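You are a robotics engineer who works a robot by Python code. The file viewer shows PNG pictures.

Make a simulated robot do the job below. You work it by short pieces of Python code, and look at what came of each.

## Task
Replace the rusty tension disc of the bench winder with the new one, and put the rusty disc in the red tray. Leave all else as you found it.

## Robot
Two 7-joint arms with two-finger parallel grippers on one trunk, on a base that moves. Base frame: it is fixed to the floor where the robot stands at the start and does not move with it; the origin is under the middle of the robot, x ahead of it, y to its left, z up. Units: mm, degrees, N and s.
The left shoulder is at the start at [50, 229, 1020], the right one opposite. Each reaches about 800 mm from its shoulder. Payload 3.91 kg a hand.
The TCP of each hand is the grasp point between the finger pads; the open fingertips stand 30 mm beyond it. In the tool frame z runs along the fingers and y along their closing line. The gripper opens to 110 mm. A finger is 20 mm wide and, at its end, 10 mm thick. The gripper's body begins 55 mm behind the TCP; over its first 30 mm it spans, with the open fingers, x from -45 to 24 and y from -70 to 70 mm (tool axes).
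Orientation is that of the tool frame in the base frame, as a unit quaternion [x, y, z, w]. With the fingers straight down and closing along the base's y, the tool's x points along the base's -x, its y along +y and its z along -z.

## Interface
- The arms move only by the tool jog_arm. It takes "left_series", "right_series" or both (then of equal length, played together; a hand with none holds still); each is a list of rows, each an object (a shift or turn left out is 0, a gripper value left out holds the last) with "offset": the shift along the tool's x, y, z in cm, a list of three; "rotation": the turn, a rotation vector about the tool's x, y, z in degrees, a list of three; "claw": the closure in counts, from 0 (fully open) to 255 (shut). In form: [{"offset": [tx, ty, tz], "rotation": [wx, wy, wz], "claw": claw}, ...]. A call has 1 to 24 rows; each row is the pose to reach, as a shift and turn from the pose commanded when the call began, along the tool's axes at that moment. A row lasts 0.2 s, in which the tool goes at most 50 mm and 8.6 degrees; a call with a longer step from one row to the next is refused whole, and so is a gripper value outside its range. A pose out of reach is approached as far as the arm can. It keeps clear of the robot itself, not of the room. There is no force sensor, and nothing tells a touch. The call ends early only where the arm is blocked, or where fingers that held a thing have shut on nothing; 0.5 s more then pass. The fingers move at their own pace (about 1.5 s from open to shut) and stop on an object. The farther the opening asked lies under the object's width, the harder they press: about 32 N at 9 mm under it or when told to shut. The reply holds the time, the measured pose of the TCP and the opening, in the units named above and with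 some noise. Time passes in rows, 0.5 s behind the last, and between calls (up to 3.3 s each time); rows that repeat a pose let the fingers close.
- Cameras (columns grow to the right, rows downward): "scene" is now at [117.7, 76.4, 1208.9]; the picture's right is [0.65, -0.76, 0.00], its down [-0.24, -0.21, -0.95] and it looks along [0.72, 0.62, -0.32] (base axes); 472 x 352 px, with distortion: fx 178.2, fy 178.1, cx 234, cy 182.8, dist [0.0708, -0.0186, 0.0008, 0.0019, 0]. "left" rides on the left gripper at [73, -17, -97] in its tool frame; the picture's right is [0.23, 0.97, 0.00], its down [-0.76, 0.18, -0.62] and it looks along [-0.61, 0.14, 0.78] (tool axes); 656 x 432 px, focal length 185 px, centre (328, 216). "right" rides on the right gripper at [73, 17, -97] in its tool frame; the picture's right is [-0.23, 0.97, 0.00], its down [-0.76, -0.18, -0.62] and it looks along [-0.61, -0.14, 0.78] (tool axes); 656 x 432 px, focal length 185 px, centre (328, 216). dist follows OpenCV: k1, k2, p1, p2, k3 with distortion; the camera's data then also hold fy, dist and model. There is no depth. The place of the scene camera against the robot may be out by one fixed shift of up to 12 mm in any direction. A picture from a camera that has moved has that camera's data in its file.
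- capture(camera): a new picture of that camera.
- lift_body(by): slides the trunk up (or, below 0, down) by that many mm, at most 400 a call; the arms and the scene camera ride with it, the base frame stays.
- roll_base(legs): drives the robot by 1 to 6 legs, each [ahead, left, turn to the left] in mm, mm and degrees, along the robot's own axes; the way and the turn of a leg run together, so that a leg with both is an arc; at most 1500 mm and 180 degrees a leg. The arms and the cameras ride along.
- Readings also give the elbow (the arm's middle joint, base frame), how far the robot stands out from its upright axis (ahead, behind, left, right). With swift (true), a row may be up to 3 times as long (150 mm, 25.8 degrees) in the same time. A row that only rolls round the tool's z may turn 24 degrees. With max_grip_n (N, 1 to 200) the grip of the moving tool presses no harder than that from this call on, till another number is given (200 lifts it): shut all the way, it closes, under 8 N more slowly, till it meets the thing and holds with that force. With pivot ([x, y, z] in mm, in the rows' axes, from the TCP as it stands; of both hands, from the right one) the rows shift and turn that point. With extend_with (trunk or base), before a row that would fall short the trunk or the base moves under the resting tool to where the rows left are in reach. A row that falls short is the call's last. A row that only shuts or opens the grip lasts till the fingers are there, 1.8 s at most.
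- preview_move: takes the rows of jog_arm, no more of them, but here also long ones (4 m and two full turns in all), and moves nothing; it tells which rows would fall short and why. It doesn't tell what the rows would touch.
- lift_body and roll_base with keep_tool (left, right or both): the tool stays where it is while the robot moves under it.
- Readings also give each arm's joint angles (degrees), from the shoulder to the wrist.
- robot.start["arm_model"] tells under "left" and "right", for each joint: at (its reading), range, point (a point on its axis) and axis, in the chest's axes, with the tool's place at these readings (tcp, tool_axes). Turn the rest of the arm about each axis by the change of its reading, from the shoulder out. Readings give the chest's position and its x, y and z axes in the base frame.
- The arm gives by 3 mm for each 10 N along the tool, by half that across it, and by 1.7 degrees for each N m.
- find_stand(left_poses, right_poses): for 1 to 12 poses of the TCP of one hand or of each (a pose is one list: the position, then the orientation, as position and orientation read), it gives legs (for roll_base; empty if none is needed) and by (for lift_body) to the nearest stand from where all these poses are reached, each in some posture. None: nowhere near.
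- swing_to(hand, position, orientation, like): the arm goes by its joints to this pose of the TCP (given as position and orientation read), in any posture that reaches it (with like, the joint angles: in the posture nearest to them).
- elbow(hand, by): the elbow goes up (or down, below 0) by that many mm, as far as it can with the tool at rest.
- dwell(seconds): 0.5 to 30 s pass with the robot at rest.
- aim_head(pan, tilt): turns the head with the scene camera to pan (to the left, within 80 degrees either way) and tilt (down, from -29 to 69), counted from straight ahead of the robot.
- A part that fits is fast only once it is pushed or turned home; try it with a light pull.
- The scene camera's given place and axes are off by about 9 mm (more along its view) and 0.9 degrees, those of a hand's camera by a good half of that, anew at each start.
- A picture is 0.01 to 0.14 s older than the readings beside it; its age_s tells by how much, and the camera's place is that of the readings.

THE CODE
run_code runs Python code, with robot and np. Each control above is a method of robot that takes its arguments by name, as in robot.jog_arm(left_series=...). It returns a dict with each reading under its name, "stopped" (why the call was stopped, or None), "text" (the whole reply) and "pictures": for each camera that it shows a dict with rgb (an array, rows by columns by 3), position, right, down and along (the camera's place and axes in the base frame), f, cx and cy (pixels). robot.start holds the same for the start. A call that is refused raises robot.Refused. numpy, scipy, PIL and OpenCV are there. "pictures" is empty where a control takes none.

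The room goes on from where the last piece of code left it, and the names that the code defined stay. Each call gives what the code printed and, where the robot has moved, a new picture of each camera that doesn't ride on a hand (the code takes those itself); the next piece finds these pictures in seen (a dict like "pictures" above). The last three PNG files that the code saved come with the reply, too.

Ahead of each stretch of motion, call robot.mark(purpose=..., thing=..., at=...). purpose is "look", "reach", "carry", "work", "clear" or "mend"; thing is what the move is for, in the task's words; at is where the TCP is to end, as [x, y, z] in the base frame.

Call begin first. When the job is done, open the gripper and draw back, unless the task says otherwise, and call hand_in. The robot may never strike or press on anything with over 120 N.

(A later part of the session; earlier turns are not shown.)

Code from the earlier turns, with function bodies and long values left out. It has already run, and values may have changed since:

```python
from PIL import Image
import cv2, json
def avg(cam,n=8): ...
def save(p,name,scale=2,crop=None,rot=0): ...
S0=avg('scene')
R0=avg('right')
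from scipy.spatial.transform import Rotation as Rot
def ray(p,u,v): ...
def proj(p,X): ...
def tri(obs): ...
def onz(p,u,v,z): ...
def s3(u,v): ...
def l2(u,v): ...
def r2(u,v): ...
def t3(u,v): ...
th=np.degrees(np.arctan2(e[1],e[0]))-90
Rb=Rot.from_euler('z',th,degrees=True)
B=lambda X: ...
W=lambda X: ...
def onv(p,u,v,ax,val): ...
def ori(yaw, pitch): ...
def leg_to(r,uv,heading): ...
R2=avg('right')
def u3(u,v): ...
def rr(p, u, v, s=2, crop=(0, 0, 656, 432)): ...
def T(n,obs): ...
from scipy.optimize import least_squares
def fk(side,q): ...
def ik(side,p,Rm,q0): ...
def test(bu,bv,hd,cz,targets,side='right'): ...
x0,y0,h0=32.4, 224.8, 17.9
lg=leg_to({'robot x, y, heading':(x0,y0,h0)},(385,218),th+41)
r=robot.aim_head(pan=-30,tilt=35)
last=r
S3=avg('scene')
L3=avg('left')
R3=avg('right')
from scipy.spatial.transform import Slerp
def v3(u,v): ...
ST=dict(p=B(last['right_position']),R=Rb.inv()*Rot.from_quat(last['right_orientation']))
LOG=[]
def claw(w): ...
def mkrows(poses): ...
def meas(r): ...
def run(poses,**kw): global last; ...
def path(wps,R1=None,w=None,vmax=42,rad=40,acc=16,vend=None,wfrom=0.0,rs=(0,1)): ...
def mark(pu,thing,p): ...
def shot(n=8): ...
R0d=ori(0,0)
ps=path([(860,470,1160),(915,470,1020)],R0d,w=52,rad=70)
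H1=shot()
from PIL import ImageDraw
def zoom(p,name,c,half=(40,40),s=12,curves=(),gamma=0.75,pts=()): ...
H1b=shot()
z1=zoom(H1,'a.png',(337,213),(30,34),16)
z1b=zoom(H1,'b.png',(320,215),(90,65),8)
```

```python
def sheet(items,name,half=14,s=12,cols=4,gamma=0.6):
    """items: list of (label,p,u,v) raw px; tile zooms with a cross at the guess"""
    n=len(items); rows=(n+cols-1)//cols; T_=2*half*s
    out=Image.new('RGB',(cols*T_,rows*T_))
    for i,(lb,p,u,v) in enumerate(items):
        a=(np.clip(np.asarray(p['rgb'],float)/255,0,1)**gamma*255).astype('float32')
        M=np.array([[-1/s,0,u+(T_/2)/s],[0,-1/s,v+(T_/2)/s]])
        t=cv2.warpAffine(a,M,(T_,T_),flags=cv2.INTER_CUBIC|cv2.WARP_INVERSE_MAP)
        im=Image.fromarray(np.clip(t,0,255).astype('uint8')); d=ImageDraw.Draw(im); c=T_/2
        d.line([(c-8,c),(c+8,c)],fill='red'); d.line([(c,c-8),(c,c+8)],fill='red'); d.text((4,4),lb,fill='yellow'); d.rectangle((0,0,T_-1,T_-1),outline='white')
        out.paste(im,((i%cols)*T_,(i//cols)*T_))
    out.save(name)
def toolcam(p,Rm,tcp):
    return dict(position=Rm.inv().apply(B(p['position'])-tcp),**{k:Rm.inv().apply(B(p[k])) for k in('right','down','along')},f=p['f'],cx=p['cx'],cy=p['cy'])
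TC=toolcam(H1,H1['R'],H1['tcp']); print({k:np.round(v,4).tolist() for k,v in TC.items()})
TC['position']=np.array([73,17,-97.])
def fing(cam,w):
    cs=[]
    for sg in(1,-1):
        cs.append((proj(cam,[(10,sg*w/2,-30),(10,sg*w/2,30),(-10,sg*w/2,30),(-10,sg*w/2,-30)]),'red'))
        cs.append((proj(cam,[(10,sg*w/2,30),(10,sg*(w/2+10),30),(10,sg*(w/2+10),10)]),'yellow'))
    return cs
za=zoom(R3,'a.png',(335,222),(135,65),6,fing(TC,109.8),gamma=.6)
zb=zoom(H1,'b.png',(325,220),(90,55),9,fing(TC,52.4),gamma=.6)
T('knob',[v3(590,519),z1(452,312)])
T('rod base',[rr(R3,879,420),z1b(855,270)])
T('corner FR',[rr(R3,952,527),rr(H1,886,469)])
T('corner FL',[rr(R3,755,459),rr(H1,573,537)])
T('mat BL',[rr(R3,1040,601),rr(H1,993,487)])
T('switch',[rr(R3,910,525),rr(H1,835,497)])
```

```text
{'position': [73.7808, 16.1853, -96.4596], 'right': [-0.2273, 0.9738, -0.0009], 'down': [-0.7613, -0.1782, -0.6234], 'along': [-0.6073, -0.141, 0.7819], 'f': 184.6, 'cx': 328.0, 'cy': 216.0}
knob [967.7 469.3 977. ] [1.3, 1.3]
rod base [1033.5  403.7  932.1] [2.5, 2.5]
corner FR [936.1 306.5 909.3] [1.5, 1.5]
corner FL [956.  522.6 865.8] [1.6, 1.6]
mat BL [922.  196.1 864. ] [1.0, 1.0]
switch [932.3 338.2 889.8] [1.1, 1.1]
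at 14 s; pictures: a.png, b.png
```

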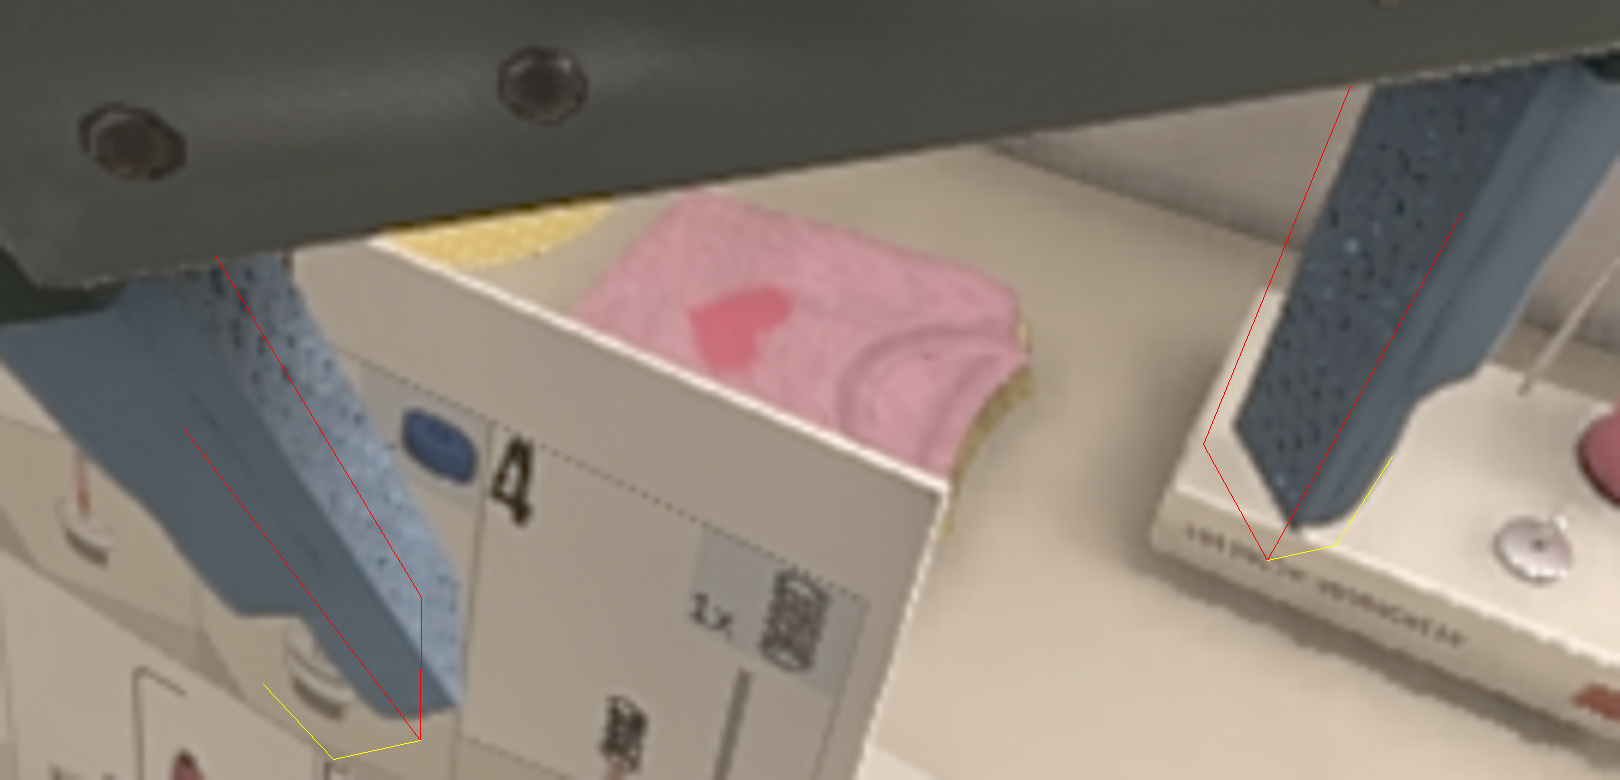

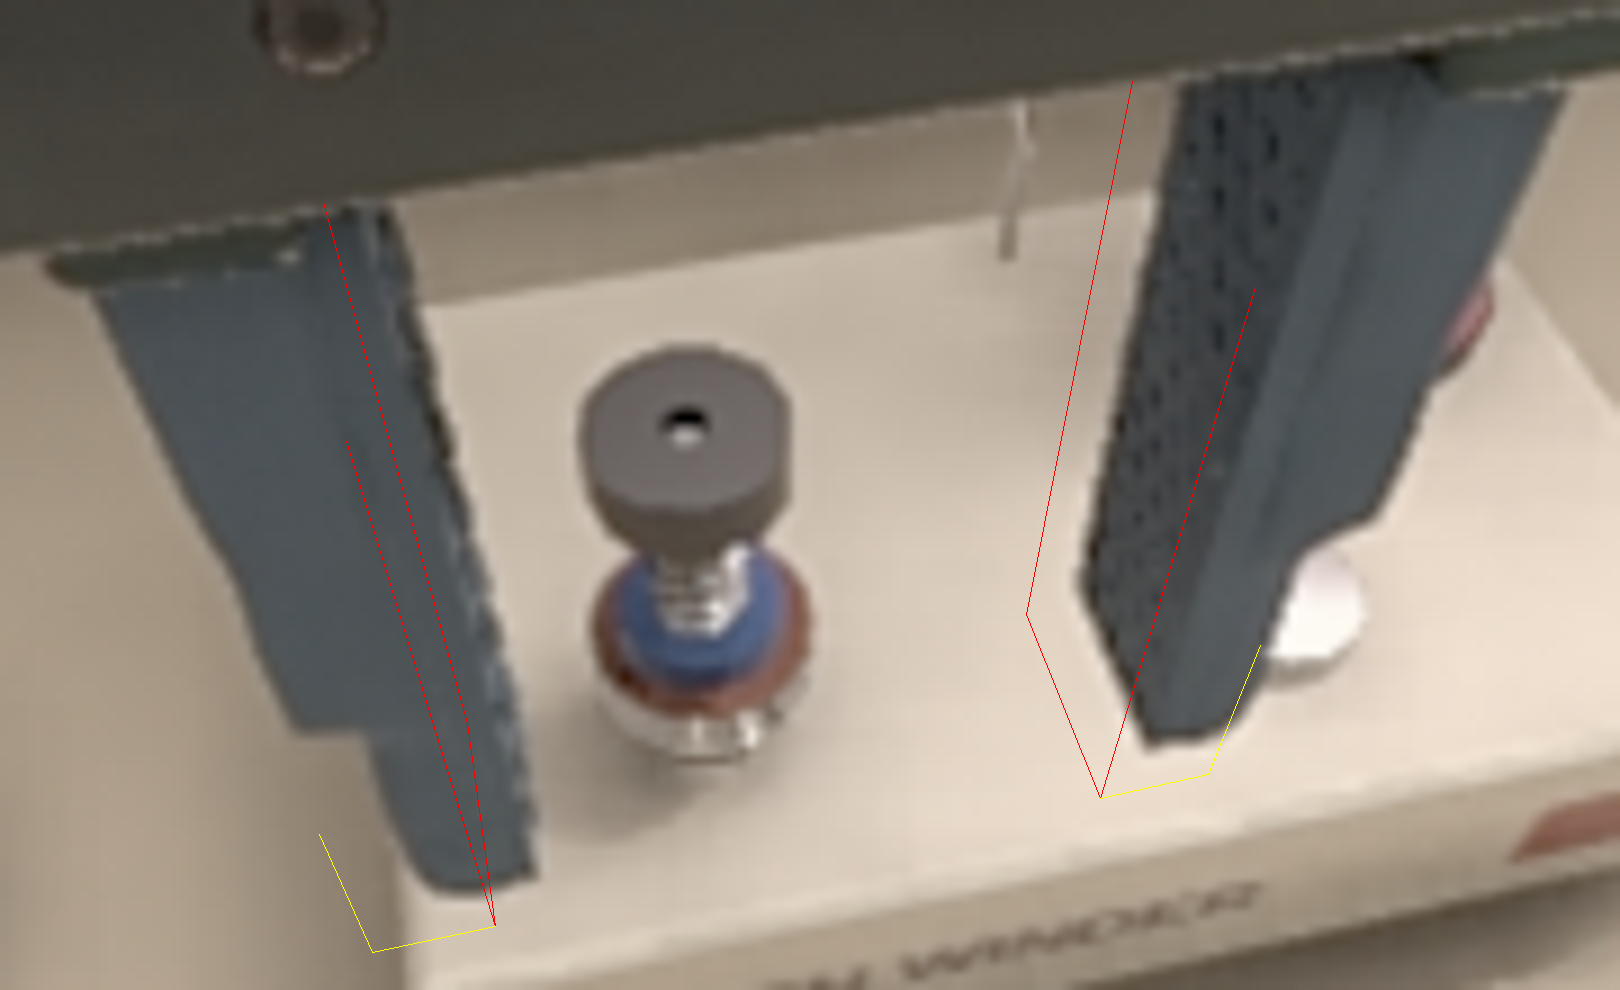

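```python
V=dict(R0=R0,R2=R2,R3=R3,H1=H1)
OB={}
for n,u,v in [('matFL',998,290),('matFR',714,440),('matBL',1025,477),('switch',1187,454)]: OB['R0',n]=list(r2(u,v)[1:])
for n,u,v in [('matFL',720,543),('matBL',647,381),('matBR',801,345),('matFR',917,476),('switch',556,380),('ccone',277,597),('cknob',204,648),('cbob',271,636),('cstand',402,491)]: OB['R2',n]=list(rr(R2,u,v)[1:])
for n,u,v in [('matBL',1040,601),('switch',910,525),('ccone',577,651),('cknob',503,631),('cbob',548,665),('cstand',690,552),('rod',879,420),('wFR',952,527)]: OB['R3',n]=list(rr(R3,u,v)[1:])
for n,u,v in [('matBL',993,487),('matBR',1231,399),('switch',835,497),('rod',706,371),('wFR',886,469)]: OB['H1',n]=list(rr(H1,u,v)[1:])
its=[(a+' '+b,V[a],*OB[a,b]) for a,b in OB]
sheet(its[:13],'a.png',half=12,s=12,cols=5); sheet(its[13:],'b.png',half=12,s=12,cols=5)
```

```text
at 14 s; pictures: a.png, b.png
```

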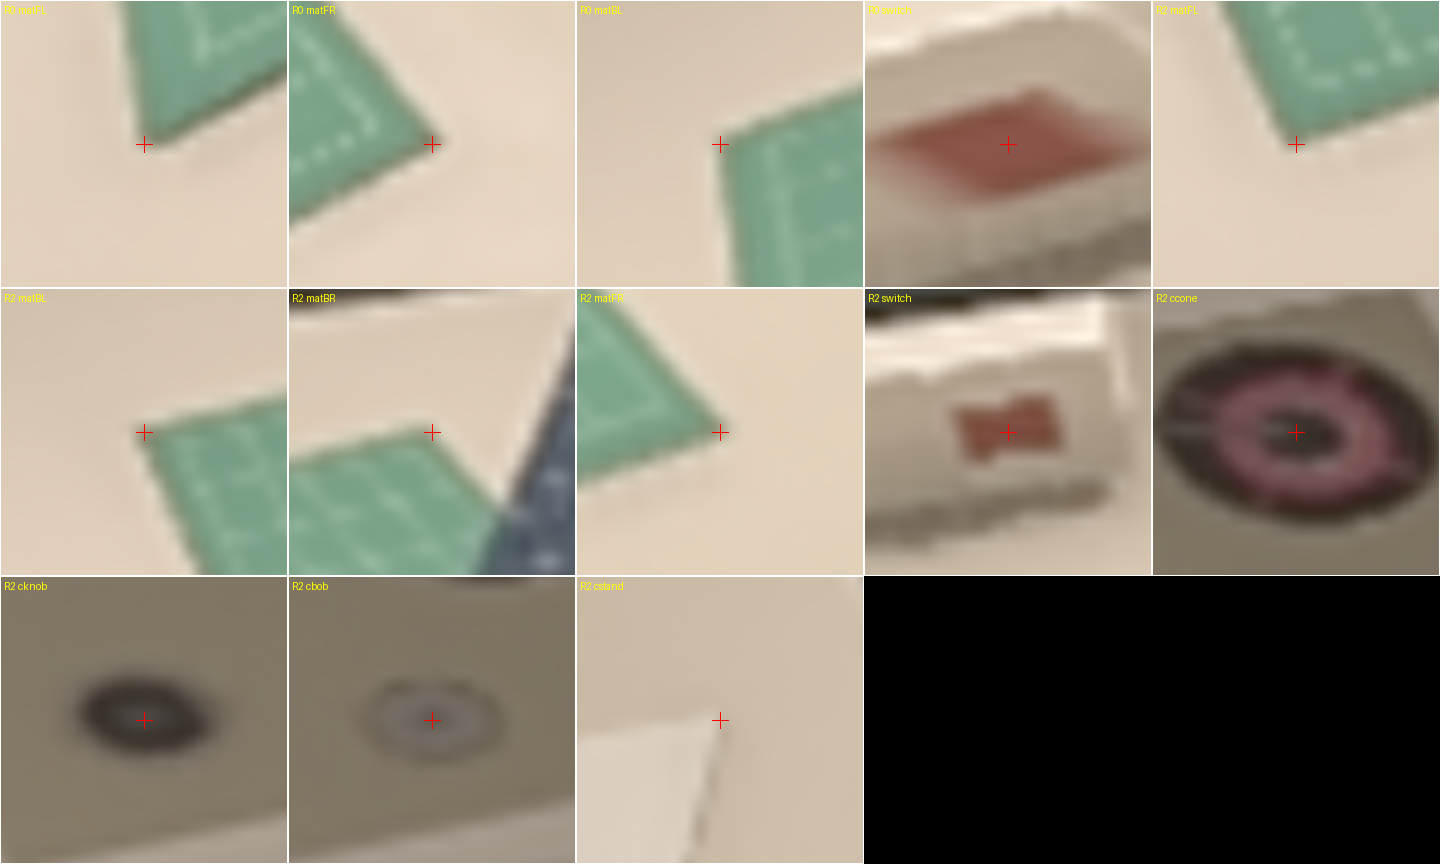

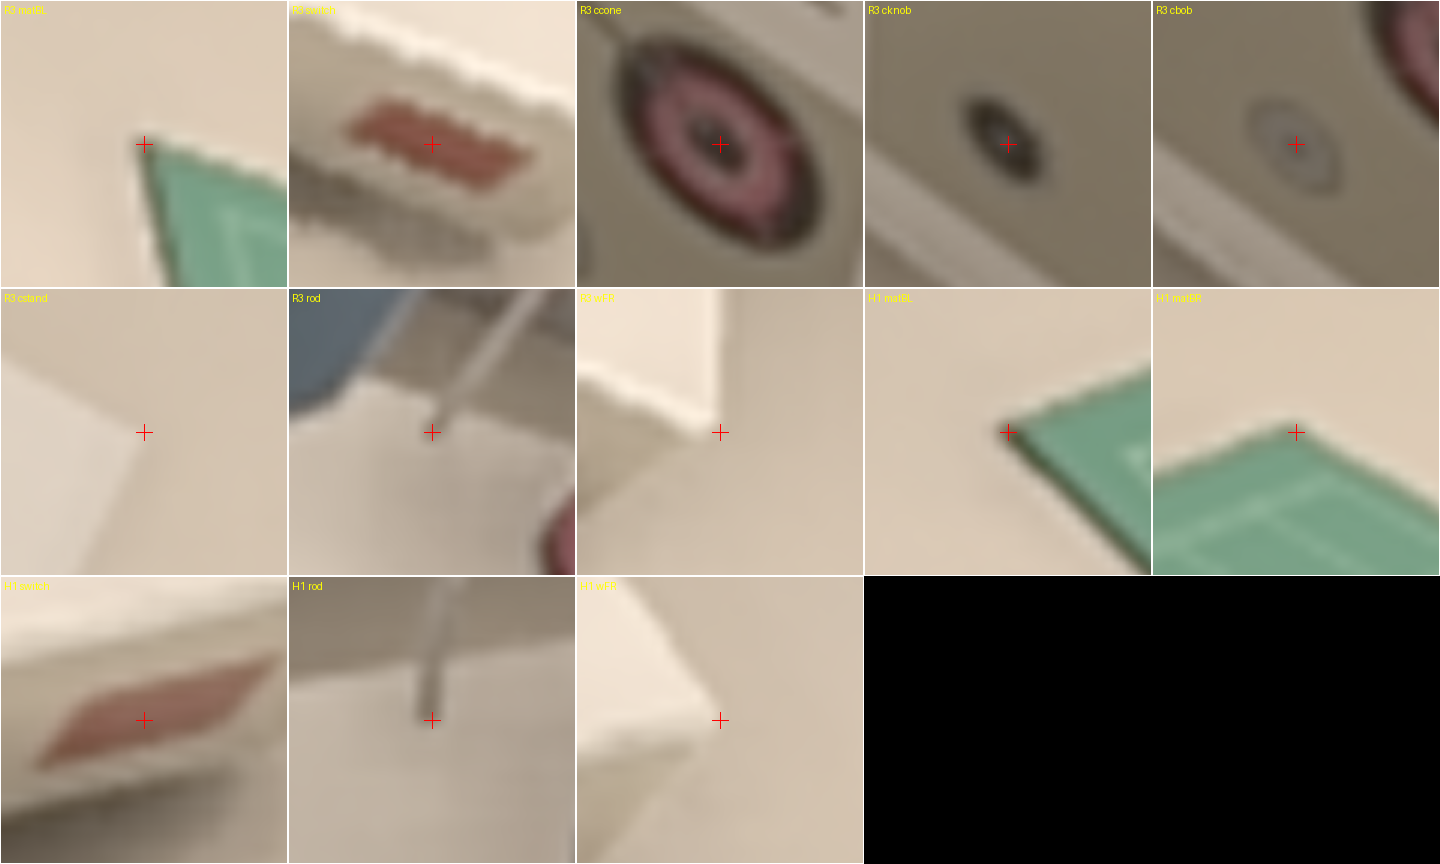

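```python
def nudge(k,dx,dy,s=12): OB[k]=[OB[k][0]-dx/s,OB[k][1]-dy/s]
nudge(('R0','matFL'),2,5);nudge(('R0','matFR'),10,-3);nudge(('R0','switch'),0,3);nudge(('R2','matBL'),-5,0);nudge(('R2','matBR'),0,-8);nudge(('R2','matFR'),6,0);nudge(('R2','matFL'),-2,3)
nudge(('R2','switch'),0,-3);nudge(('R2','ccone'),6,1);nudge(('R2','cknob'),0,-3);nudge(('R3','matBL'),-2,-8);nudge(('R3','switch'),5,0);nudge(('R3','cknob'),-4,-4);nudge(('R3','ccone'),-2,0)
nudge(('H1','matBL'),0,-5);nudge(('H1','matBR'),-3,-12);nudge(('H1','switch'),10,-8);nudge(('H1','rod'),-4,-4)
# nominal mount (tool axes): looks at the TCP-ish; take axes from the given camera data
CP=np.array([73,17,-97.]); 
al=np.array([-0.6070,-0.1421,0.7819]); al/=np.linalg.norm(al); rt=np.array([-0.228,0.9737,0]); rt-=al*(al@rt); rt/=np.linalg.norm(rt)
CR=np.stack([rt,np.cross(al,rt),al],1)
def tool_from_cam(p):
    M=Rot.from_matrix(np.stack([B(p[k]) for k in('right','down','along')],1)@CR.T)
    return B(p['position'])-M.apply(CP),M
def fkB(r):
    p,Rm,_=fk('right',r['right_joint angles']); A=Rot.from_matrix(np.array(r['chest axes']).T)
    return B(A.apply(p)+r['chest position']),Rb.inv()*A*Rot.from_matrix(Rm)
for k in V: 
    a,M=tool_from_cam(V[k]); print(k,a,np.round((M*R0d.inv()).as_rotvec(degrees=True),2).tolist())
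print('fk',fkB(last)[0],np.round((fkB(last)[1]*R0d.inv()).as_rotvec(degrees=True),2).tolist())
FO=[(109.8,1,1,za(462,704)),(109.8,1,-1,za(461,580)),(109.8,-1,1,za(1294,529)),(109.8,-1,-1,za(1234,428)),(52.4,1,1,zb(541,878)),(52.4,-1,1,zb(1146,751)),(52.4,-1,-1,zb(1078,585))]
FE=[(109.8,-1,-1,za(1372,88)),(109.8,1,-1,za(295,290)),(52.4,-1,-1,zb(1180,95)),(52.4,1,-1,zb(393,215))]
def pj(Xc,f=184.6): Xc=np.atleast_2d(Xc); return Xc[:,:2]/Xc[:,2:]*f+[327.5,215.5]
def BA(V,OB,far=('R0','R2'),flat=(),verbose=True):
    vs=list(V); names=sorted({b for a,b in OB}); T0={k:tool_from_cam(V[k]) for k in vs}
    X0=[B(tri([(V[a],*OB[a,b]) for a,b in OB if b==n])[0]) for n in names]
    keys=list(OB); vi=np.array([vs.index(a) for a,b in keys]); ni=np.array([names.index(b) for a,b in keys]); uv=np.array([OB[k] for k in keys])
    sg=np.array([[2.5,2.5,1.5,.002,.002,.004] if k in far else [.4,.4,.4,.001,.001,.001] for k in vs])
    Tp=np.array([T0[k][0] for k in vs]); TR=Rot.concatenate([T0[k][1] for k in vs])
    def un(x): return x[:3],x[3:6],x[6:10],x[10:10+6*len(vs)].reshape(-1,6),x[10+6*len(vs):].reshape(-1,3)
    def f(x):
        dp,dr,ex,dv,X=un(x); cp=CP+dp; cr=Rot.from_rotvec(dr).as_matrix()@CR; F=184.6+ex[2]; out=[]
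        Xt=(Rot.from_rotvec(dv[:,3:])*TR)[vi].inv().apply(X[ni]-(Tp+dv[:,:3])[vi])
        out.append(((pj((Xt-cp)@cr,F)-uv)/.4).ravel())
        for w,sy,sx,o in FO: out.append((pj((np.array([sx*(10+ex[0]),sy*(w/2+ex[3]),30+ex[1]])-cp)@cr,F)[0]-o[1:])/.4)
        for w,sy,sx,o in FE:
            a,b=pj((np.array([[sx*(10+ex[0]),sy*(w/2+ex[3]),z] for z in(30,-30)])-cp)@cr,F); d=(b-a)/np.linalg.norm(b-a); e=np.array(o[1:])-a
            out.append([(d[0]*e[1]-d[1]*e[0])/.8])
        out+=[dp/4,dr/.008,ex/[1,.5,.5,.4],(dv/sg).ravel()]
        for g in flat:
            z=X[[names.index(n) for n in g],2]; out.append((z-z.mean())/.5)
        return np.concatenate(out)
    s=least_squares(f,np.r_[np.zeros(10+6*len(vs)),np.ravel(X0)],x_scale='jac',loss='soft_l1',f_scale=2)
    dp,dr,ex,dv,X=un(s.x); sd=np.sqrt(np.diag(np.linalg.inv(s.jac.T@s.jac)))
    print('dp',np.round(dp,2).tolist(),'+-',sd[:3],'dr deg',np.round(np.degrees(dr),2).tolist(),np.round(np.degrees(sd[3:6]),2).tolist(),'ex',np.round(ex,2).tolist(),'rms px',.4*np.sqrt(np.mean(s.fun[:2*len(keys)]**2)))
    print('finger res',.4*s.fun[2*len(keys):2*len(keys)+2*len(FO)+len(FE)])
    for k,d in zip(vs,dv): print(k,d[:3],np.round(np.degrees(d[3:]),2).tolist())
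    if verbose:
        for n,x in zip(names,X):
            if not n.startswith('_'): print(n,x)
    return dict(cp=CP+dp,cr=Rot.from_rotvec(dr).as_matrix()@CR,f=184.6+ex[2],ex=ex,X=dict(zip(names,X)),dv=dict(zip(vs,dv)))
CAL=BA(V,OB,flat=[('matFL','matFR','matBL','matBR')])
```

```text
R0 [ 444.   -95.7 1091.7] [-0.0, -0.03, -17.47]
R2 [ 552.7  250.  1192.2] [-0.08, 0.07, 0.35]
R3 [ 704.5  547.7 1192.2] [0.11, -0.02, 40.92]
H1 [ 914.   471.8 1020.5] [-0.05, 0.12, -0.17]
fk [ 915.6  472.4 1019.8] [-0.01, 0.06, -0.14]
dp [2.89, 3.25, -0.95] +- [0.7 0.4 1.1] dr deg [-0.66, 0.27, -0.17] [0.1, 0.18, 0.13] ex [-0.81, 0.01, -0.12, 0.58] rms px 0.10941800029581752
finger res [ 0.1 -0.3  0.2  0.2  0.3 -0.1  0.   0.3 -0.4  0.1  0.1  0.1  0.2 -0.2 -0.4 -0.1 -0.2 -0.1]
R0 [ 0.2  0.2 -0.2] [-0.01, -0.01, 0.14]
R2 [-0.6  2.1  0.3] [0.05, 0.0, -0.05]
R3 [-0.  -0.1  0. ] [-0.02, -0.0, -0.01]
H1 [ 0.   0.1 -0. ] [0.0, -0.0, 0.01]
cbob [621.5 623.7 891.9]
ccone [642.3 598.1 928.7]
cknob [623.8 679.6 894.6]
cstand [791.7 556.3 852. ]
matBL [922.6 192.6 851.4]
matBR [ 952.7 -106.7  851.5]
matFL [625.8 162.7 851.6]
matFR [ 655.6 -133.5  851.4]
rod [1057.   399.8  903.5]
switch [934.4 336.3 876.1]
wFR [937.7 304.3 896. ]
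at 14 s; pictures: none, as the robot has not moved
```

```python
ST['p']=ST['p']+[-0.5,2.2,-0.5]
def cal(p):
    """calibrated hand camera in bench frame"""
    t,M=tool_from_cam(p); A=M.as_matrix()@CAL['cr']
    q=dict(rgb=p['rgb'],position=t+M.apply(CAL['cp']),right=A[:,0],down=A[:,1],along=A[:,2],f=CAL['f'],cx=327.5,cy=215.5,tcp=t,R=M,w=p.get('w'))
    return q
def on(c,uv,ax,val):
    o,d=ray(c,*uv[-2:]); return o+d*(val-o[ax])/d[ax]
C1=cal(H1)
print(on(C1,z1(485,910),2,900))
for u in (975,980,985,990):
    print(u,'knob top',on(C1,z1(452,310),0,u),'disc',on(C1,z1(480,668),0,u))
print('cone etc',tri([(cal(R3),*rr(R3,882,472)[1:]),(cal(R0),*r2(1266,474)[1:])]))
```

```text
[964.7 476.9 900. ]
975 knob top [975.  474.1 964.4] disc [975.  474.2 920.6]
980 knob top [980.  473.4 958.7] disc [980.  473.5 913.3]
985 knob top [985.  472.8 953.1] disc [985.  472.9 906.1]
990 knob top [990.  472.1 947.4] disc [990.  472.2 898.8]
cone etc (array([971.9, 385.3, 904. ]), [0.5, 0.5])
at 14 s; pictures: none, as the robot has not moved
```

```python
mark('reach','the knob of the bench winder',(975,474,1004))
run(path([(965,474,1018),(975,474,1004)],rad=25,acc=12))
H2=shot(); C2=cal(H2); print(C2['tcp'],np.round((C2['R']*R0d.inv()).as_rotvec(degrees=True),2).tolist(),fkB(last)[0])
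save(H2,'a.png',2,rot=180)
z2=zoom(H2,'b.png',proj(C2,(975,474,938))[0],(36,44),14)
```

```text
t 15.6 stop None cmd [ 975.  474. 1004.] meas [ 975.3  472.7 1005.5] rot err [-0.1, 0.13, -0.08] w 52.4 q [102.3, 22.1, -101.0, 53.2, -77.1, 92.0, -108.8] chest z 1119.8
[ 973.9  472.7 1003.3] [-0.07, 0.11, -0.05] [ 974.8  472.4 1002.8]
at 16 s; pictures: scene, a.png, b.png
```

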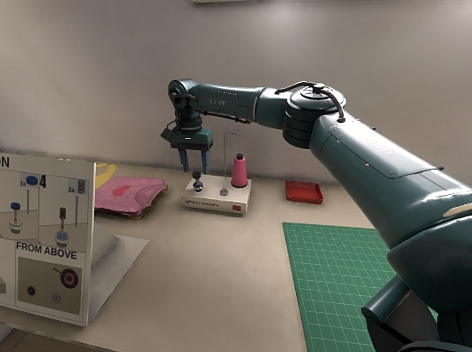

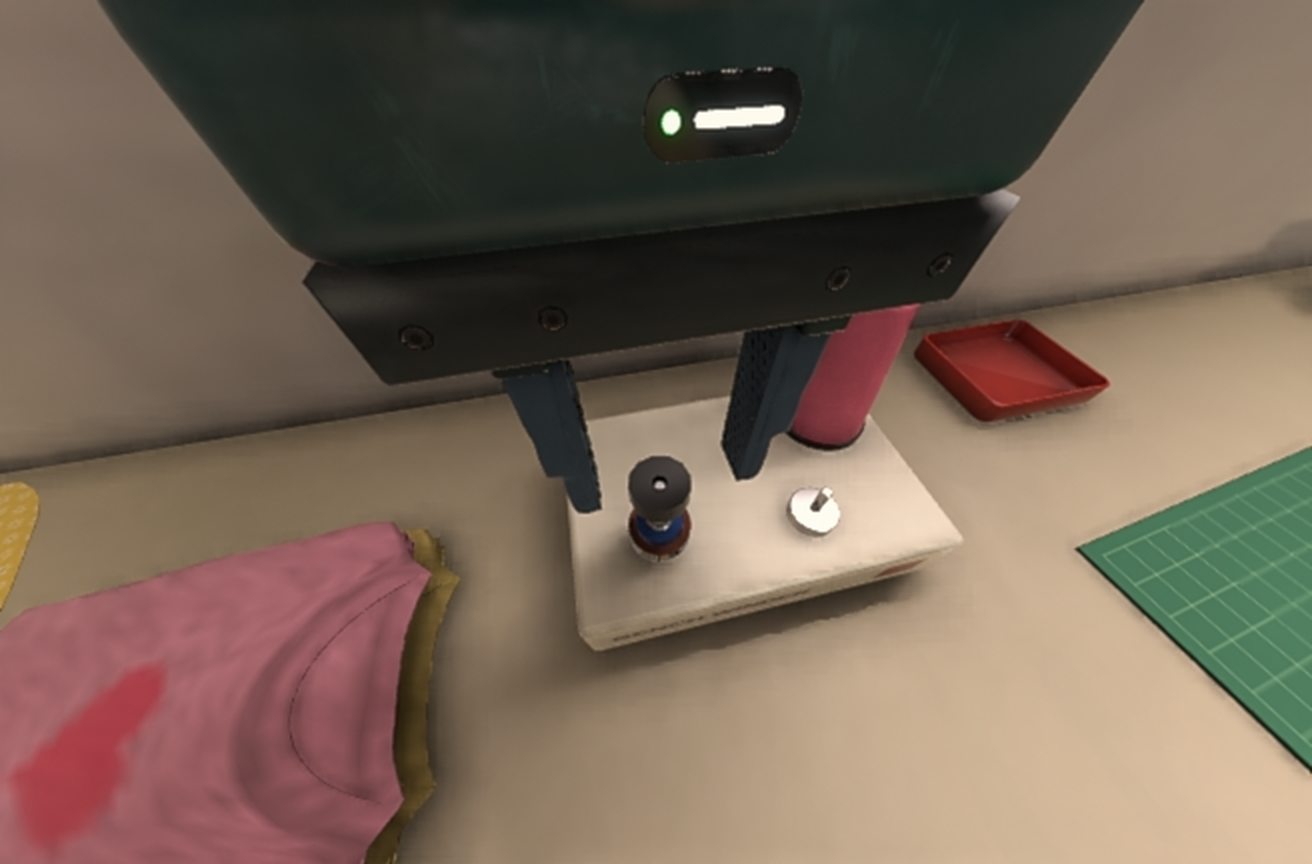

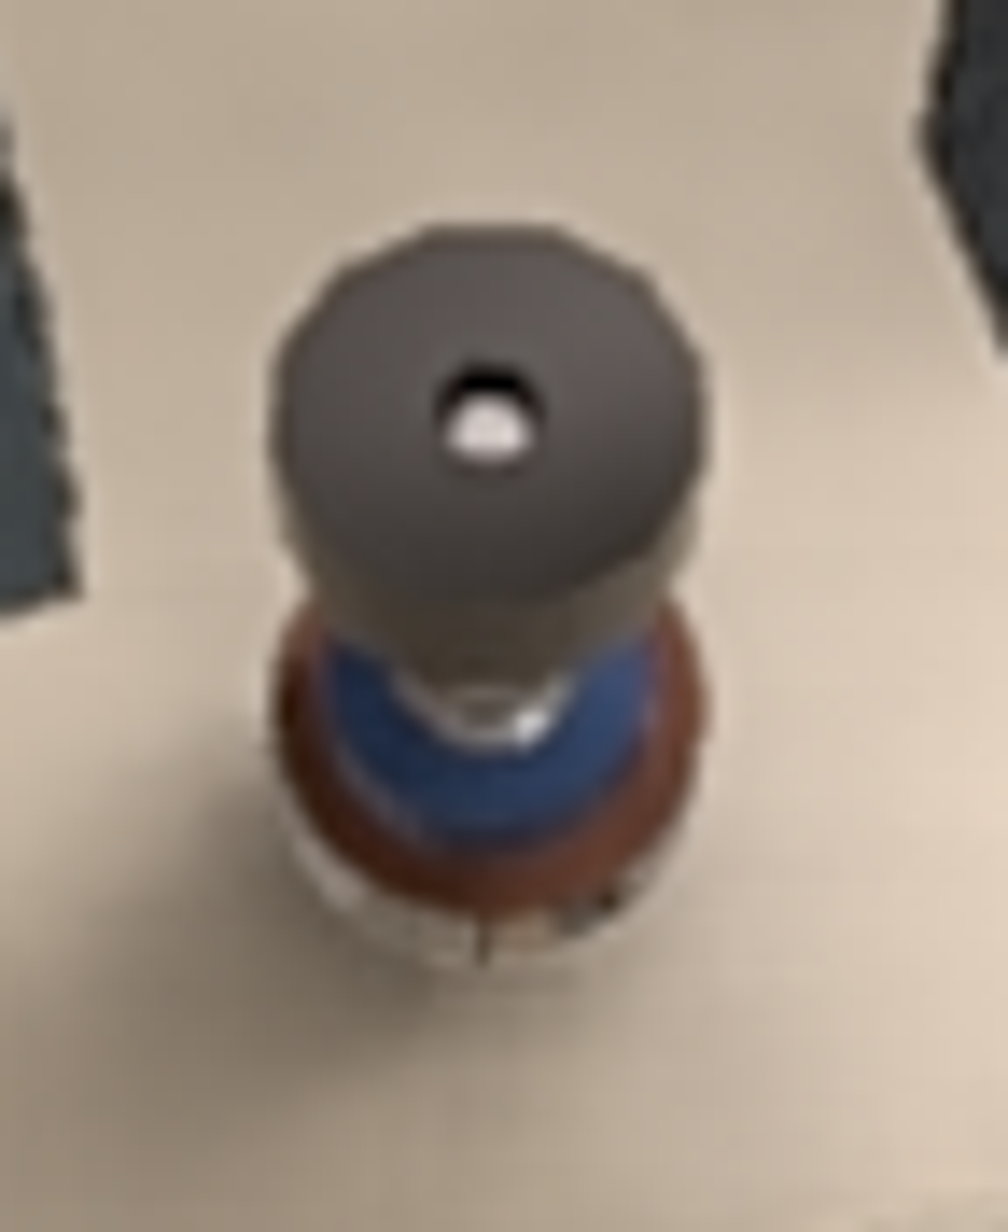

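```python
def circ(c,r,n=48,nrm=None):
    t=np.linspace(0,2*np.pi,n+1); P_=np.stack([np.cos(t),np.sin(t),0*t],1)*r
    if nrm is not None: P_=Rot.from_rotvec(np.r_[nrm,0]).apply(P_)
    return P_+np.array(c,float)
def fitc(obs,x0,fix={}):
    """obs: [(cal cam, zoomfn, [(u,v)..])]; horizontal circle (x,y,z,r)"""
    rays=[ray(c,*z(*uv)[1:]) for c,z,L in obs for uv in L]
    O=np.array([a for a,b in rays]); D=np.array([b for a,b in rays]); fr=[i for i in range(4) if i not in fix]
    def full(y):
        x=np.array(x0,float); x[fr]=y
        for k in fix: x[k]=fix[k]
        return x
    def f(y):
        x=full(y); Q=O+D*((x[2]-O[:,2])/D[:,2])[:,None]; return np.linalg.norm(Q[:,:2]-x[:2],axis=1)-x[3]
    s=least_squares(f,np.array(x0,float)[fr]); x=full(s.x); return np.round(x,2).tolist(),round(float(np.sqrt(np.mean(s.fun**2))),2)
print('hole',tri([(C1,*z1(451,309)[1:]),(C2,*z2(490,414)[1:])]))
print('knob top',fitc([(C1,z1,[(260,320),(300,225),(380,178),(460,163),(560,188),(625,250),(638,310),(590,405),(530,442),(440,460),(350,445),(290,400)]),(C2,z2,[(270,420),(290,335),(360,262),(490,224),(620,262),(690,345),(708,420),(670,522),(600,580),(490,607),(380,580),(300,510)])],(975,474,964,13)))
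print('disc rim',fitc([(C1,z1,[(280,680),(300,605),(345,550),(620,545),(665,600),(679,660),(655,740),(580,803),(480,828),(380,808),(310,755)]),(C2,z2,[(270,710),(290,620),(685,620),(710,710),(685,810),(610,880),(490,918),(370,885),(295,805)])],(975,474,920,15)))
print('felt top',fitc([(C1,z1,[(333,630),(360,565),(600,550),(622,620),(590,695),(480,742),(370,700)]),(C2,z2,[(328,680),(345,750),(400,805),(490,830),(580,800),(635,740),(650,670)])],(975,474,926,11)))
print('knob bottom',fitc([(C1,z1,[(310,500),(370,537),(460,552),(560,522),(615,475)]),(C2,z2,[(335,625),(400,668),(490,688),(580,665),(645,620)])],(975,474,952,13)))
```

```text
hole (array([976.8, 474.1, 962.5]), [0.2, 0.2])
knob top ([977.88, 474.06, 961.57, 13.69], 0.22)
disc rim ([978.11, 473.88, 917.42, 16.53], 0.21)
felt top ([977.35, 473.94, 923.9, 11.78], 0.36)
knob bottom ([977.55, 474.18, 950.91, 13.45], 0.12)
at 16 s; pictures: none, as the robot has not moved
```

```python
def look(name=None,c=None,half=(40,44),s=12,curves=(),n=8):
    h=shot(n); C=cal(h); C['raw']=h; C['cmd']=ST['p'].copy()
    print('tcp',np.round(C['tcp'],2).tolist(),'cmd-tcp',ST['p']-C['tcp'],'rot',np.round((C['R']*ST['R'].inv()).as_rotvec(degrees=True),2).tolist(),'fk',fkB(last)[0])
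    if name:
        c=c if c is not None else C['tcp']+C['R'].apply([0,0,35])
        C['z']=zoom(C,name,proj(C,c)[0],half,s,[(proj(C,a),col) for a,col in curves])
    return C
mark('reach','the knob of the bench winder',(977.3,474,982))
run(path([(978.4,475.3,996),(978.4,475.3,982.7)],w=38,rad=6,acc=8))
C3=look('a.png',half=(50,46),s=11)
```

```text
t 16.8 stop None cmd [978.4 475.3 982.7] meas [979.1 474.6 981.7] rot err [-0.1, 0.13, -0.08] w 37.7 q [100.1, 21.5, -101.4, 51.8, -77.9, 89.9, -109.7] chest z 1119.8
tcp [978.86, 475.35, 981.81] cmd-tcp [-0.5 -0.1  0.9] rot [0.03, 0.06, 0.05] fk [979.7 475.5 981.1]
at 17 s; pictures: scene, a.png
```

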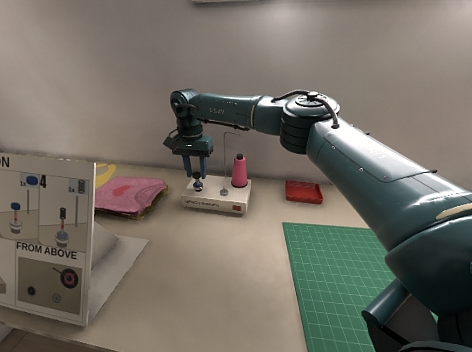

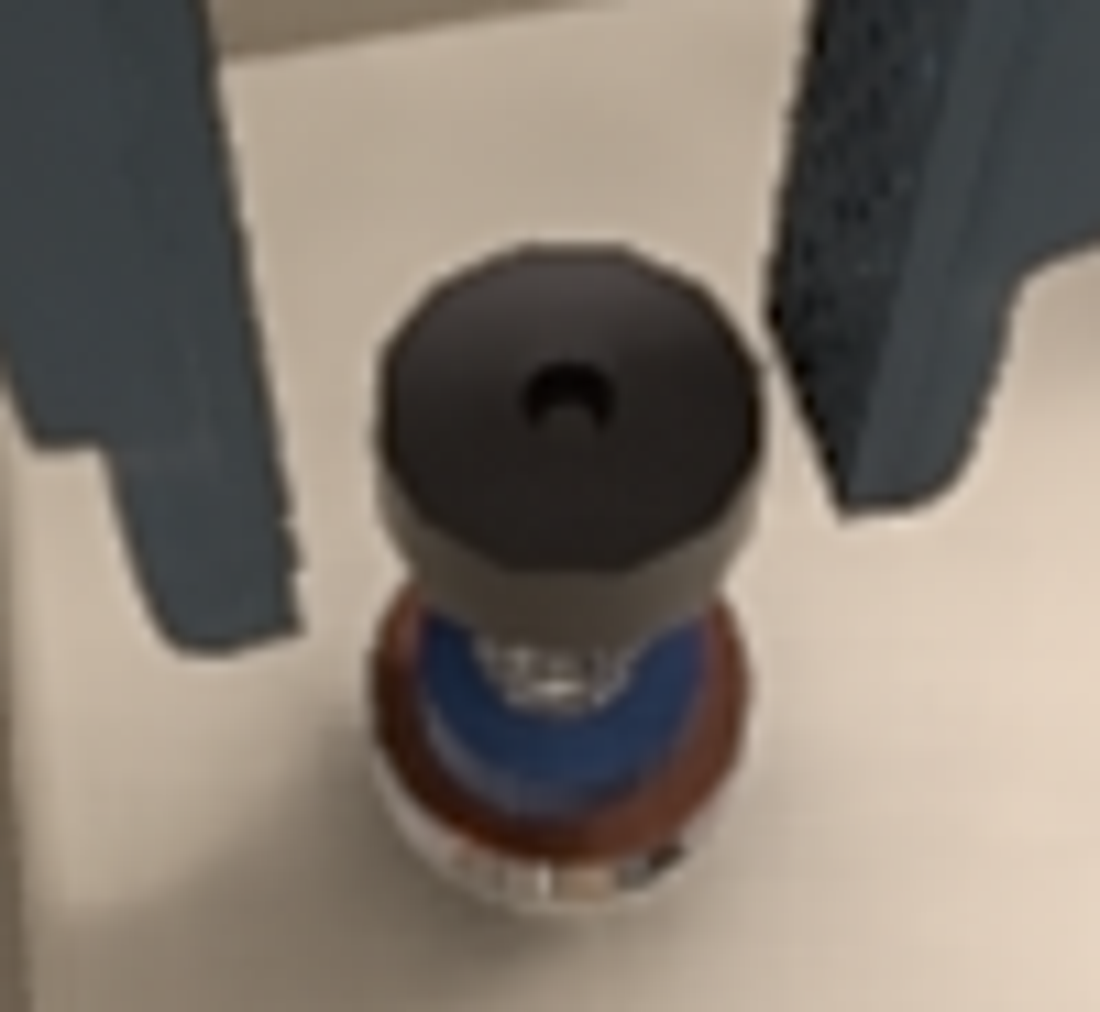

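```python
z3=C3['z']
for C,z,uv in [(C1,z1,(451,309)),(C2,z2,(490,414)),(C3,z3,(570,402))]: print(on(C,z(*uv),2,962))
kv=[(535,243),(622,246),(705,290),(758,365),(762,452),(712,527),(620,570),(510,568),(425,520),(380,440),(385,360),(445,283)]
print(fitc([(C3,z3,kv)],(977,474,962,13),{2:962}))
for uv in kv:
    q=on(C3,z3(*uv),2,962)-[977.3,474,962]; print(round(np.degrees(np.arctan2(q[1],q[0]))),end=' ')
print()
dr3=[(370,690),(385,620),(410,583),(725,595),(750,680),(725,775),(650,845),(560,868),(460,840),(392,770)]
print('disc',fitc([(C3,z3,dr3)],(977,474,918,16),{2:918}))
print('disc',fitc([(C2,z2,[(270,710),(290,620),(685,620),(710,710),(685,810),(610,880),(490,918),(370,885),(295,805)])],(977,474,918,16),{2:918}))
print('disc',fitc([(C1,z1,[(280,680),(300,605),(345,550),(620,545),(665,600),(679,660),(655,740),(580,803),(480,828),(380,808),(310,755)])],(977,474,918,16),{2:918}))
def ortho(C,z,ur,vr,res=0.5):
    us=np.arange(ur[1],ur[0],-res); vs=np.arange(vr[1],vr[0],-res); U,Vv=np.meshgrid(us,vs,indexing='ij')
    X=np.stack([U,Vv,0*U+z],-1).reshape(-1,3)-C['position']; d=X@C['along']
    mx=(X@C['right']/d*C['f']+C['cx']).reshape(U.shape).astype('f4'); my=(X@C['down']/d*C['f']+C['cy']).reshape(U.shape).astype('f4')
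    return cv2.remap(np.asarray(C['rgb'],'f4'),mx,my,cv2.INTER_CUBIC)
im=np.vstack([ortho(C,900,(900,1100),(130,760)) for C in(C1,C2,C3)]); Image.fromarray(np.clip(im,0,255).astype('uint8')).save('a.png')
save(C3,'b.png',2,rot=180)
```

```text
[977.2 473.9 962. ]
[977.  474.3 962. ]
[977.5 474.3 962. ]
([977.68, 474.14, 962.0, 13.63], 0.17)
-3 -29 -58 -90 -121 -151 179 148 119 89 61 28 
disc ([977.75, 474.2, 918.0, 16.43], 0.19)
disc ([977.88, 474.16, 918.0, 16.56], 0.12)
disc ([977.71, 473.73, 918.0, 16.42], 0.08)
at 17 s; pictures: a.png, b.png
```

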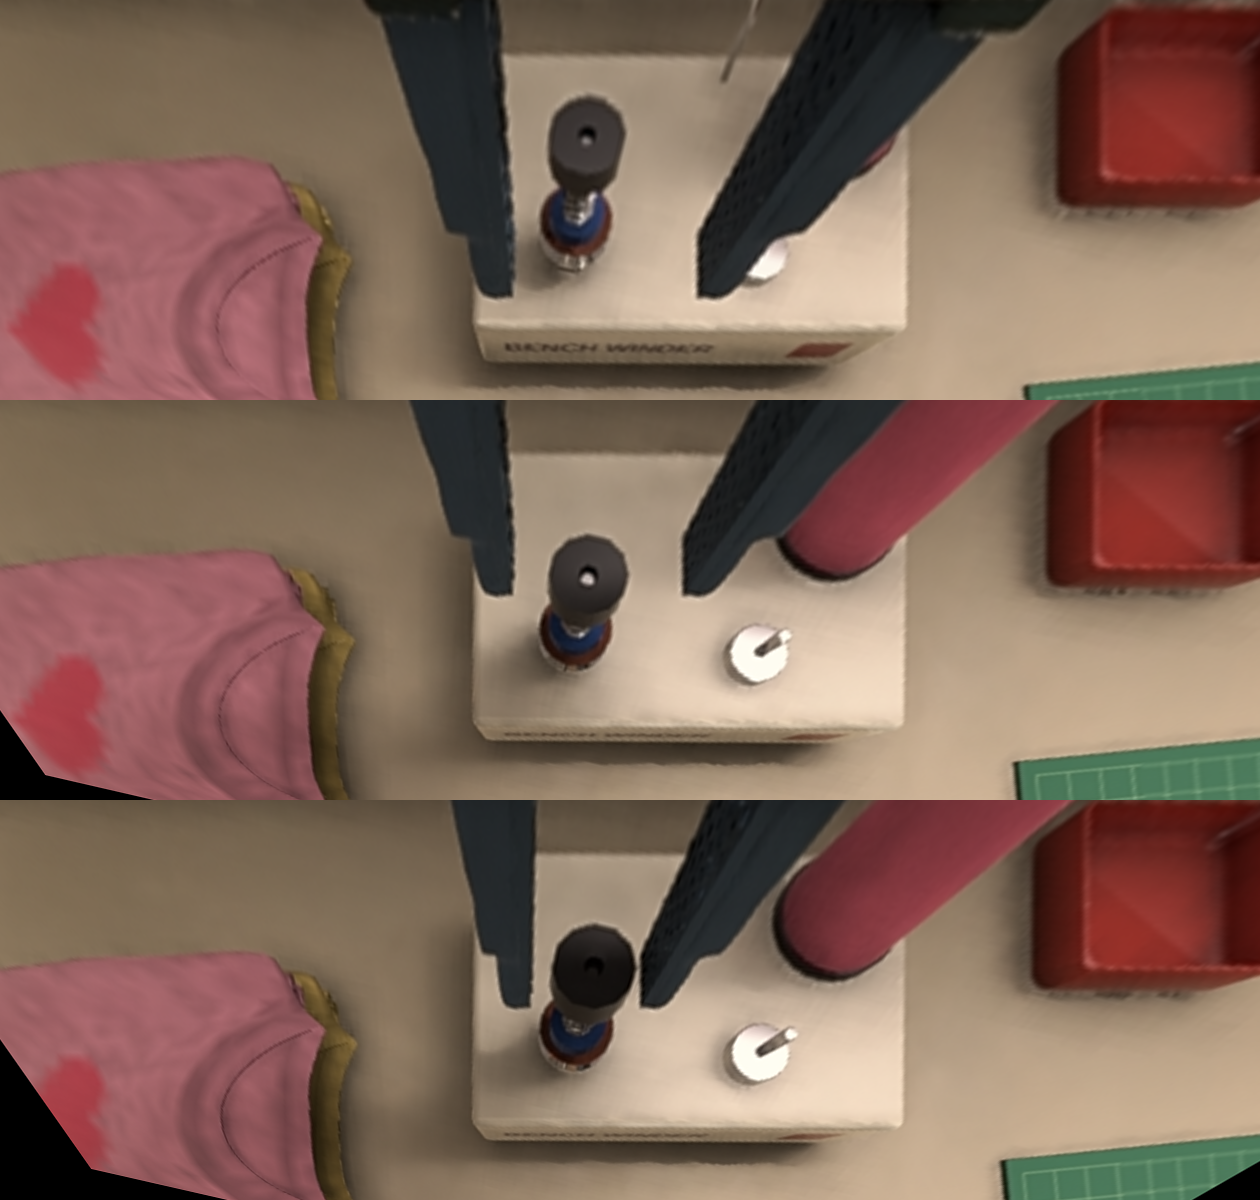

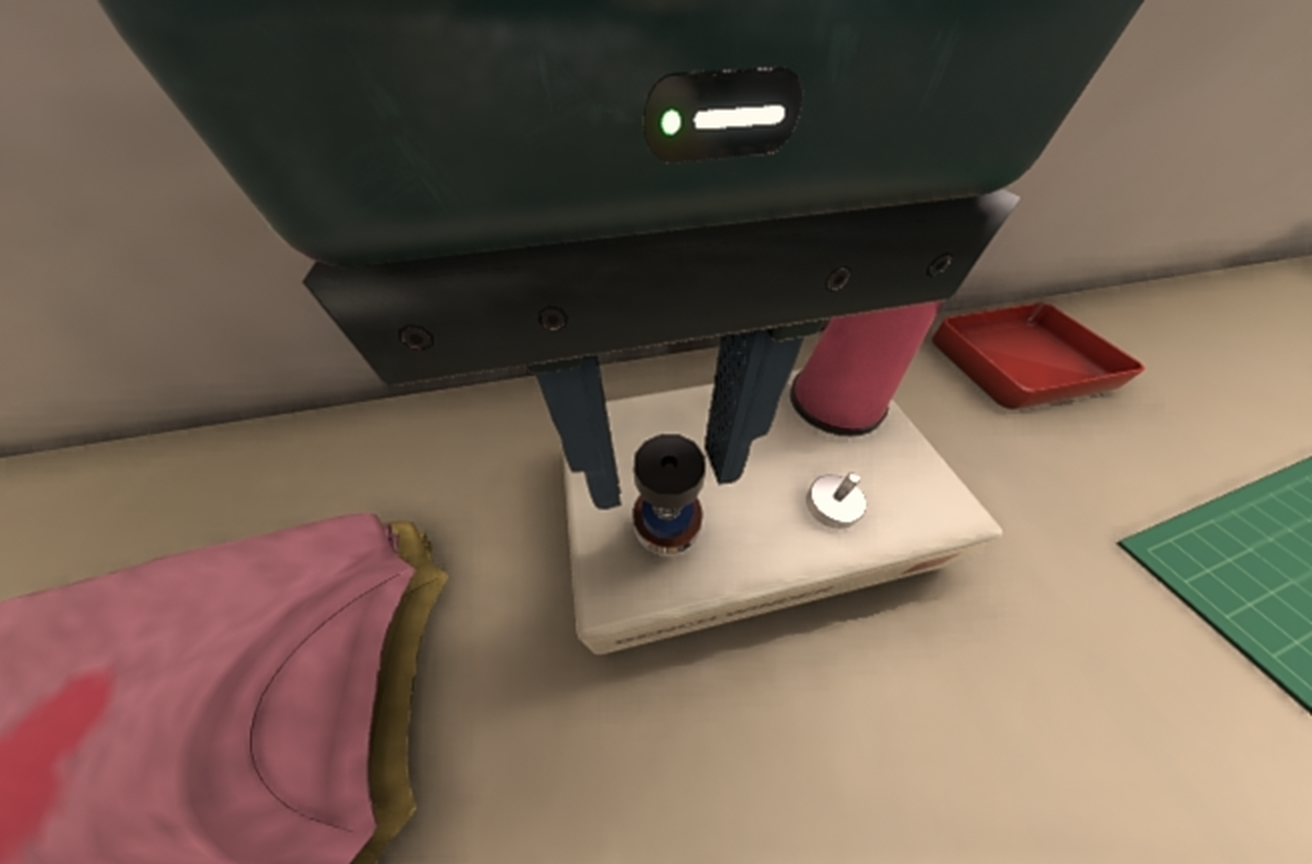

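```python
AX=np.array([977.5,474.2])
p=np.array([977.3,474.3,982.7])
run([(p,R0d,None),(p,R0d,0)])
C4=look('a.png',half=(50,46),s=11)
```

```text
t 17.5 stop None cmd [977.3 474.3 982.7] meas [977.9 474.8 983.4] rot err [-0.1, 0.13, -0.08] w 26.9 q [100.2, 21.7, -101.4, 52.2, -77.9, 90.1, -109.4] chest z 1119.8
tcp [977.98, 475.26, 982.85] cmd-tcp [-0.7 -1.  -0.1] rot [-0.18, 0.08, -0.11] fk [979.  474.2 981.7]
at 18 s; pictures: scene, a.png
```

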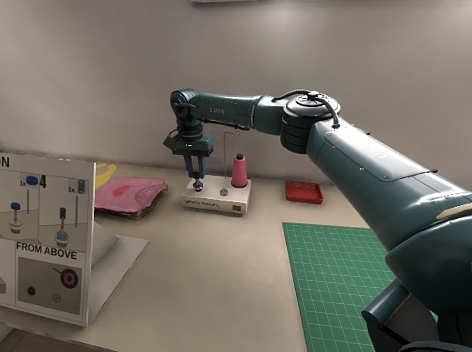

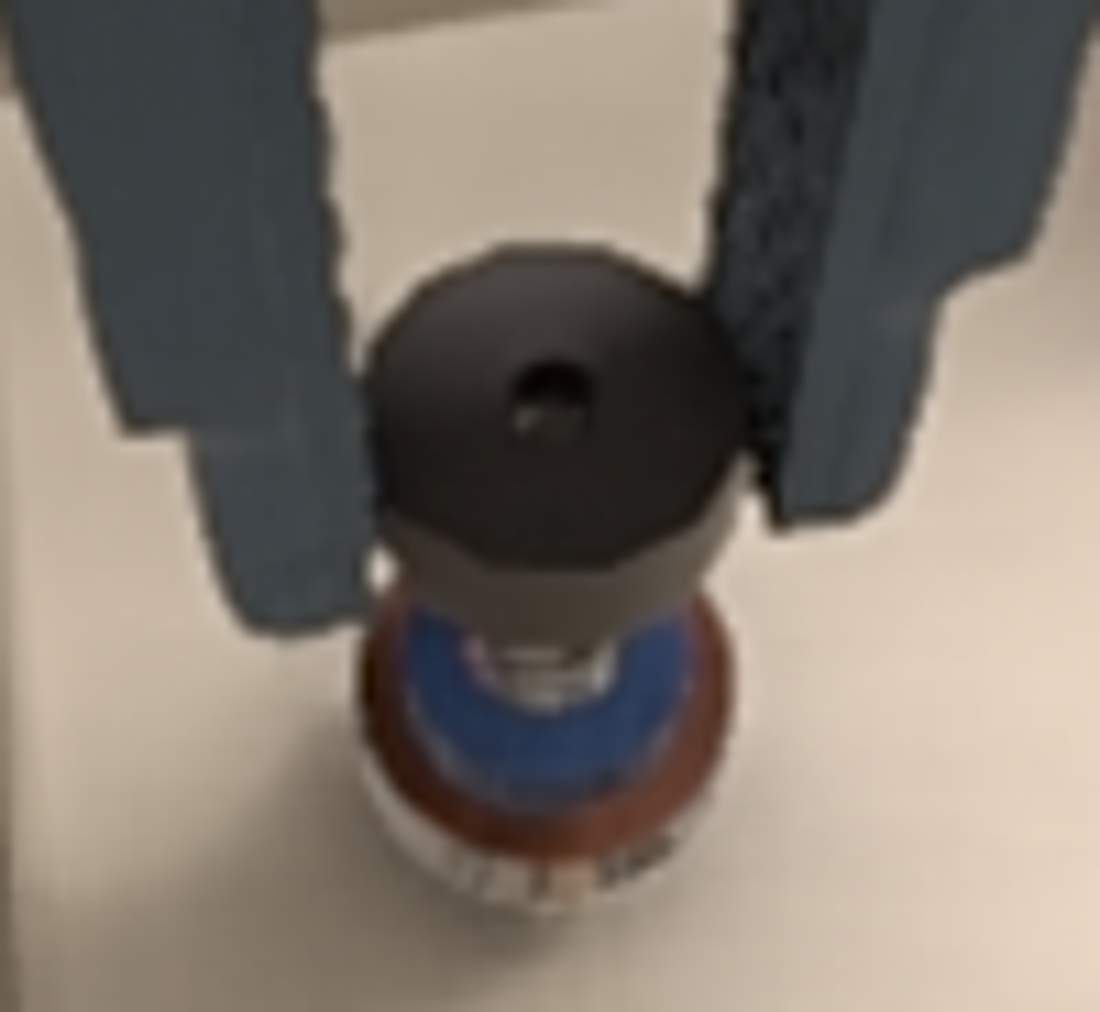

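```python
C1['raw']=H1; C2['raw']=H2
for C,l in zip((C1,C2,C3,C4),LOG):
    C['r']=l[2]; f_,Rf=fkB(l[2]); print('cmd',l[0],'fk',np.round(f_,2).tolist(),np.round((Rf*R0d.inv()).as_rotvec(degrees=True),2).tolist(),'cam-fk',C['tcp']-f_,'read-fk',meas(l[2])[0]-f_,l[2]['chest position'])
FKB=np.array([-1.0,0.2,0.8]); FKR=Rot.from_rotvec([-0.03,0.03,0],degrees=True)
def setpose(C,t,M):
    A=M.as_matrix()@CAL['cr']; C.update(position=t+M.apply(CAL['cp']),right=A[:,0],down=A[:,1],along=A[:,2],tcp=t,R=M,f=CAL['f']); return C
def fuse(C):
    f_,Rf=fkB(C['r']); t,M=tool_from_cam(C['raw'])
    return setpose(C,0.6*(f_+FKB)+0.3*t+0.1*meas(C['r'])[0],Rot.concatenate([FKR*Rf,M]).mean([.7,.3]))
for C in (C1,C2,C3,C4): fuse(C)
for C,z,uv in [(C1,z1,(451,309)),(C2,z2,(490,414)),(C3,z3,(570,402)),(C4,C4['z'],(553,400))]: print(np.round(C['tcp'],2).tolist(),np.round(on(C,z(*uv),2,962),2).tolist())
d=np.abs(C4['rgb']-C3['rgb']).mean(2)*6
save({'rgb':np.dstack([d]*3)},'a.png',2,rot=180)
```

```text
cmd [ 915.  470. 1020.] fk [915.57, 472.36, 1019.77] [-0.01, 0.06, -0.14] cam-fk [-1.6 -0.5  0.7] read-fk [-0.8  0.1  1.2] [305.1, 327.8, 1119.8]
cmd [ 975.  474. 1004.] fk [974.84, 472.37, 1002.79] [-0.15, 0.09, -0.07] cam-fk [-0.9  0.3  0.5] read-fk [0.5 0.4 2.7] [305.1, 327.8, 1119.8]
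cmd [978.4 475.3 982.7] fk [979.71, 475.55, 981.14] [-0.04, 0.02, -0.03] cam-fk [-0.8 -0.2  0.7] read-fk [-0.6 -1.   0.6] [305.1, 327.8, 1119.8]
cmd [977.3 474.3 982.7] fk [979.0, 474.16, 981.75] [-0.21, 0.06, -0.15] cam-fk [-1.   1.1  1.1] read-fk [-1.1  0.7  1.7] [305.1, 327.7, 1119.8]
[914.41, 472.33, 1020.58] [977.78, 474.39, 962.0]
[974.01, 472.62, 1003.69] [977.3, 474.11, 962.0]
[978.79, 475.51, 981.88] [977.43, 474.41, 962.0]
[977.99, 474.68, 982.72] [977.58, 474.46, 962.0]
at 18 s; pictures: a.png
```

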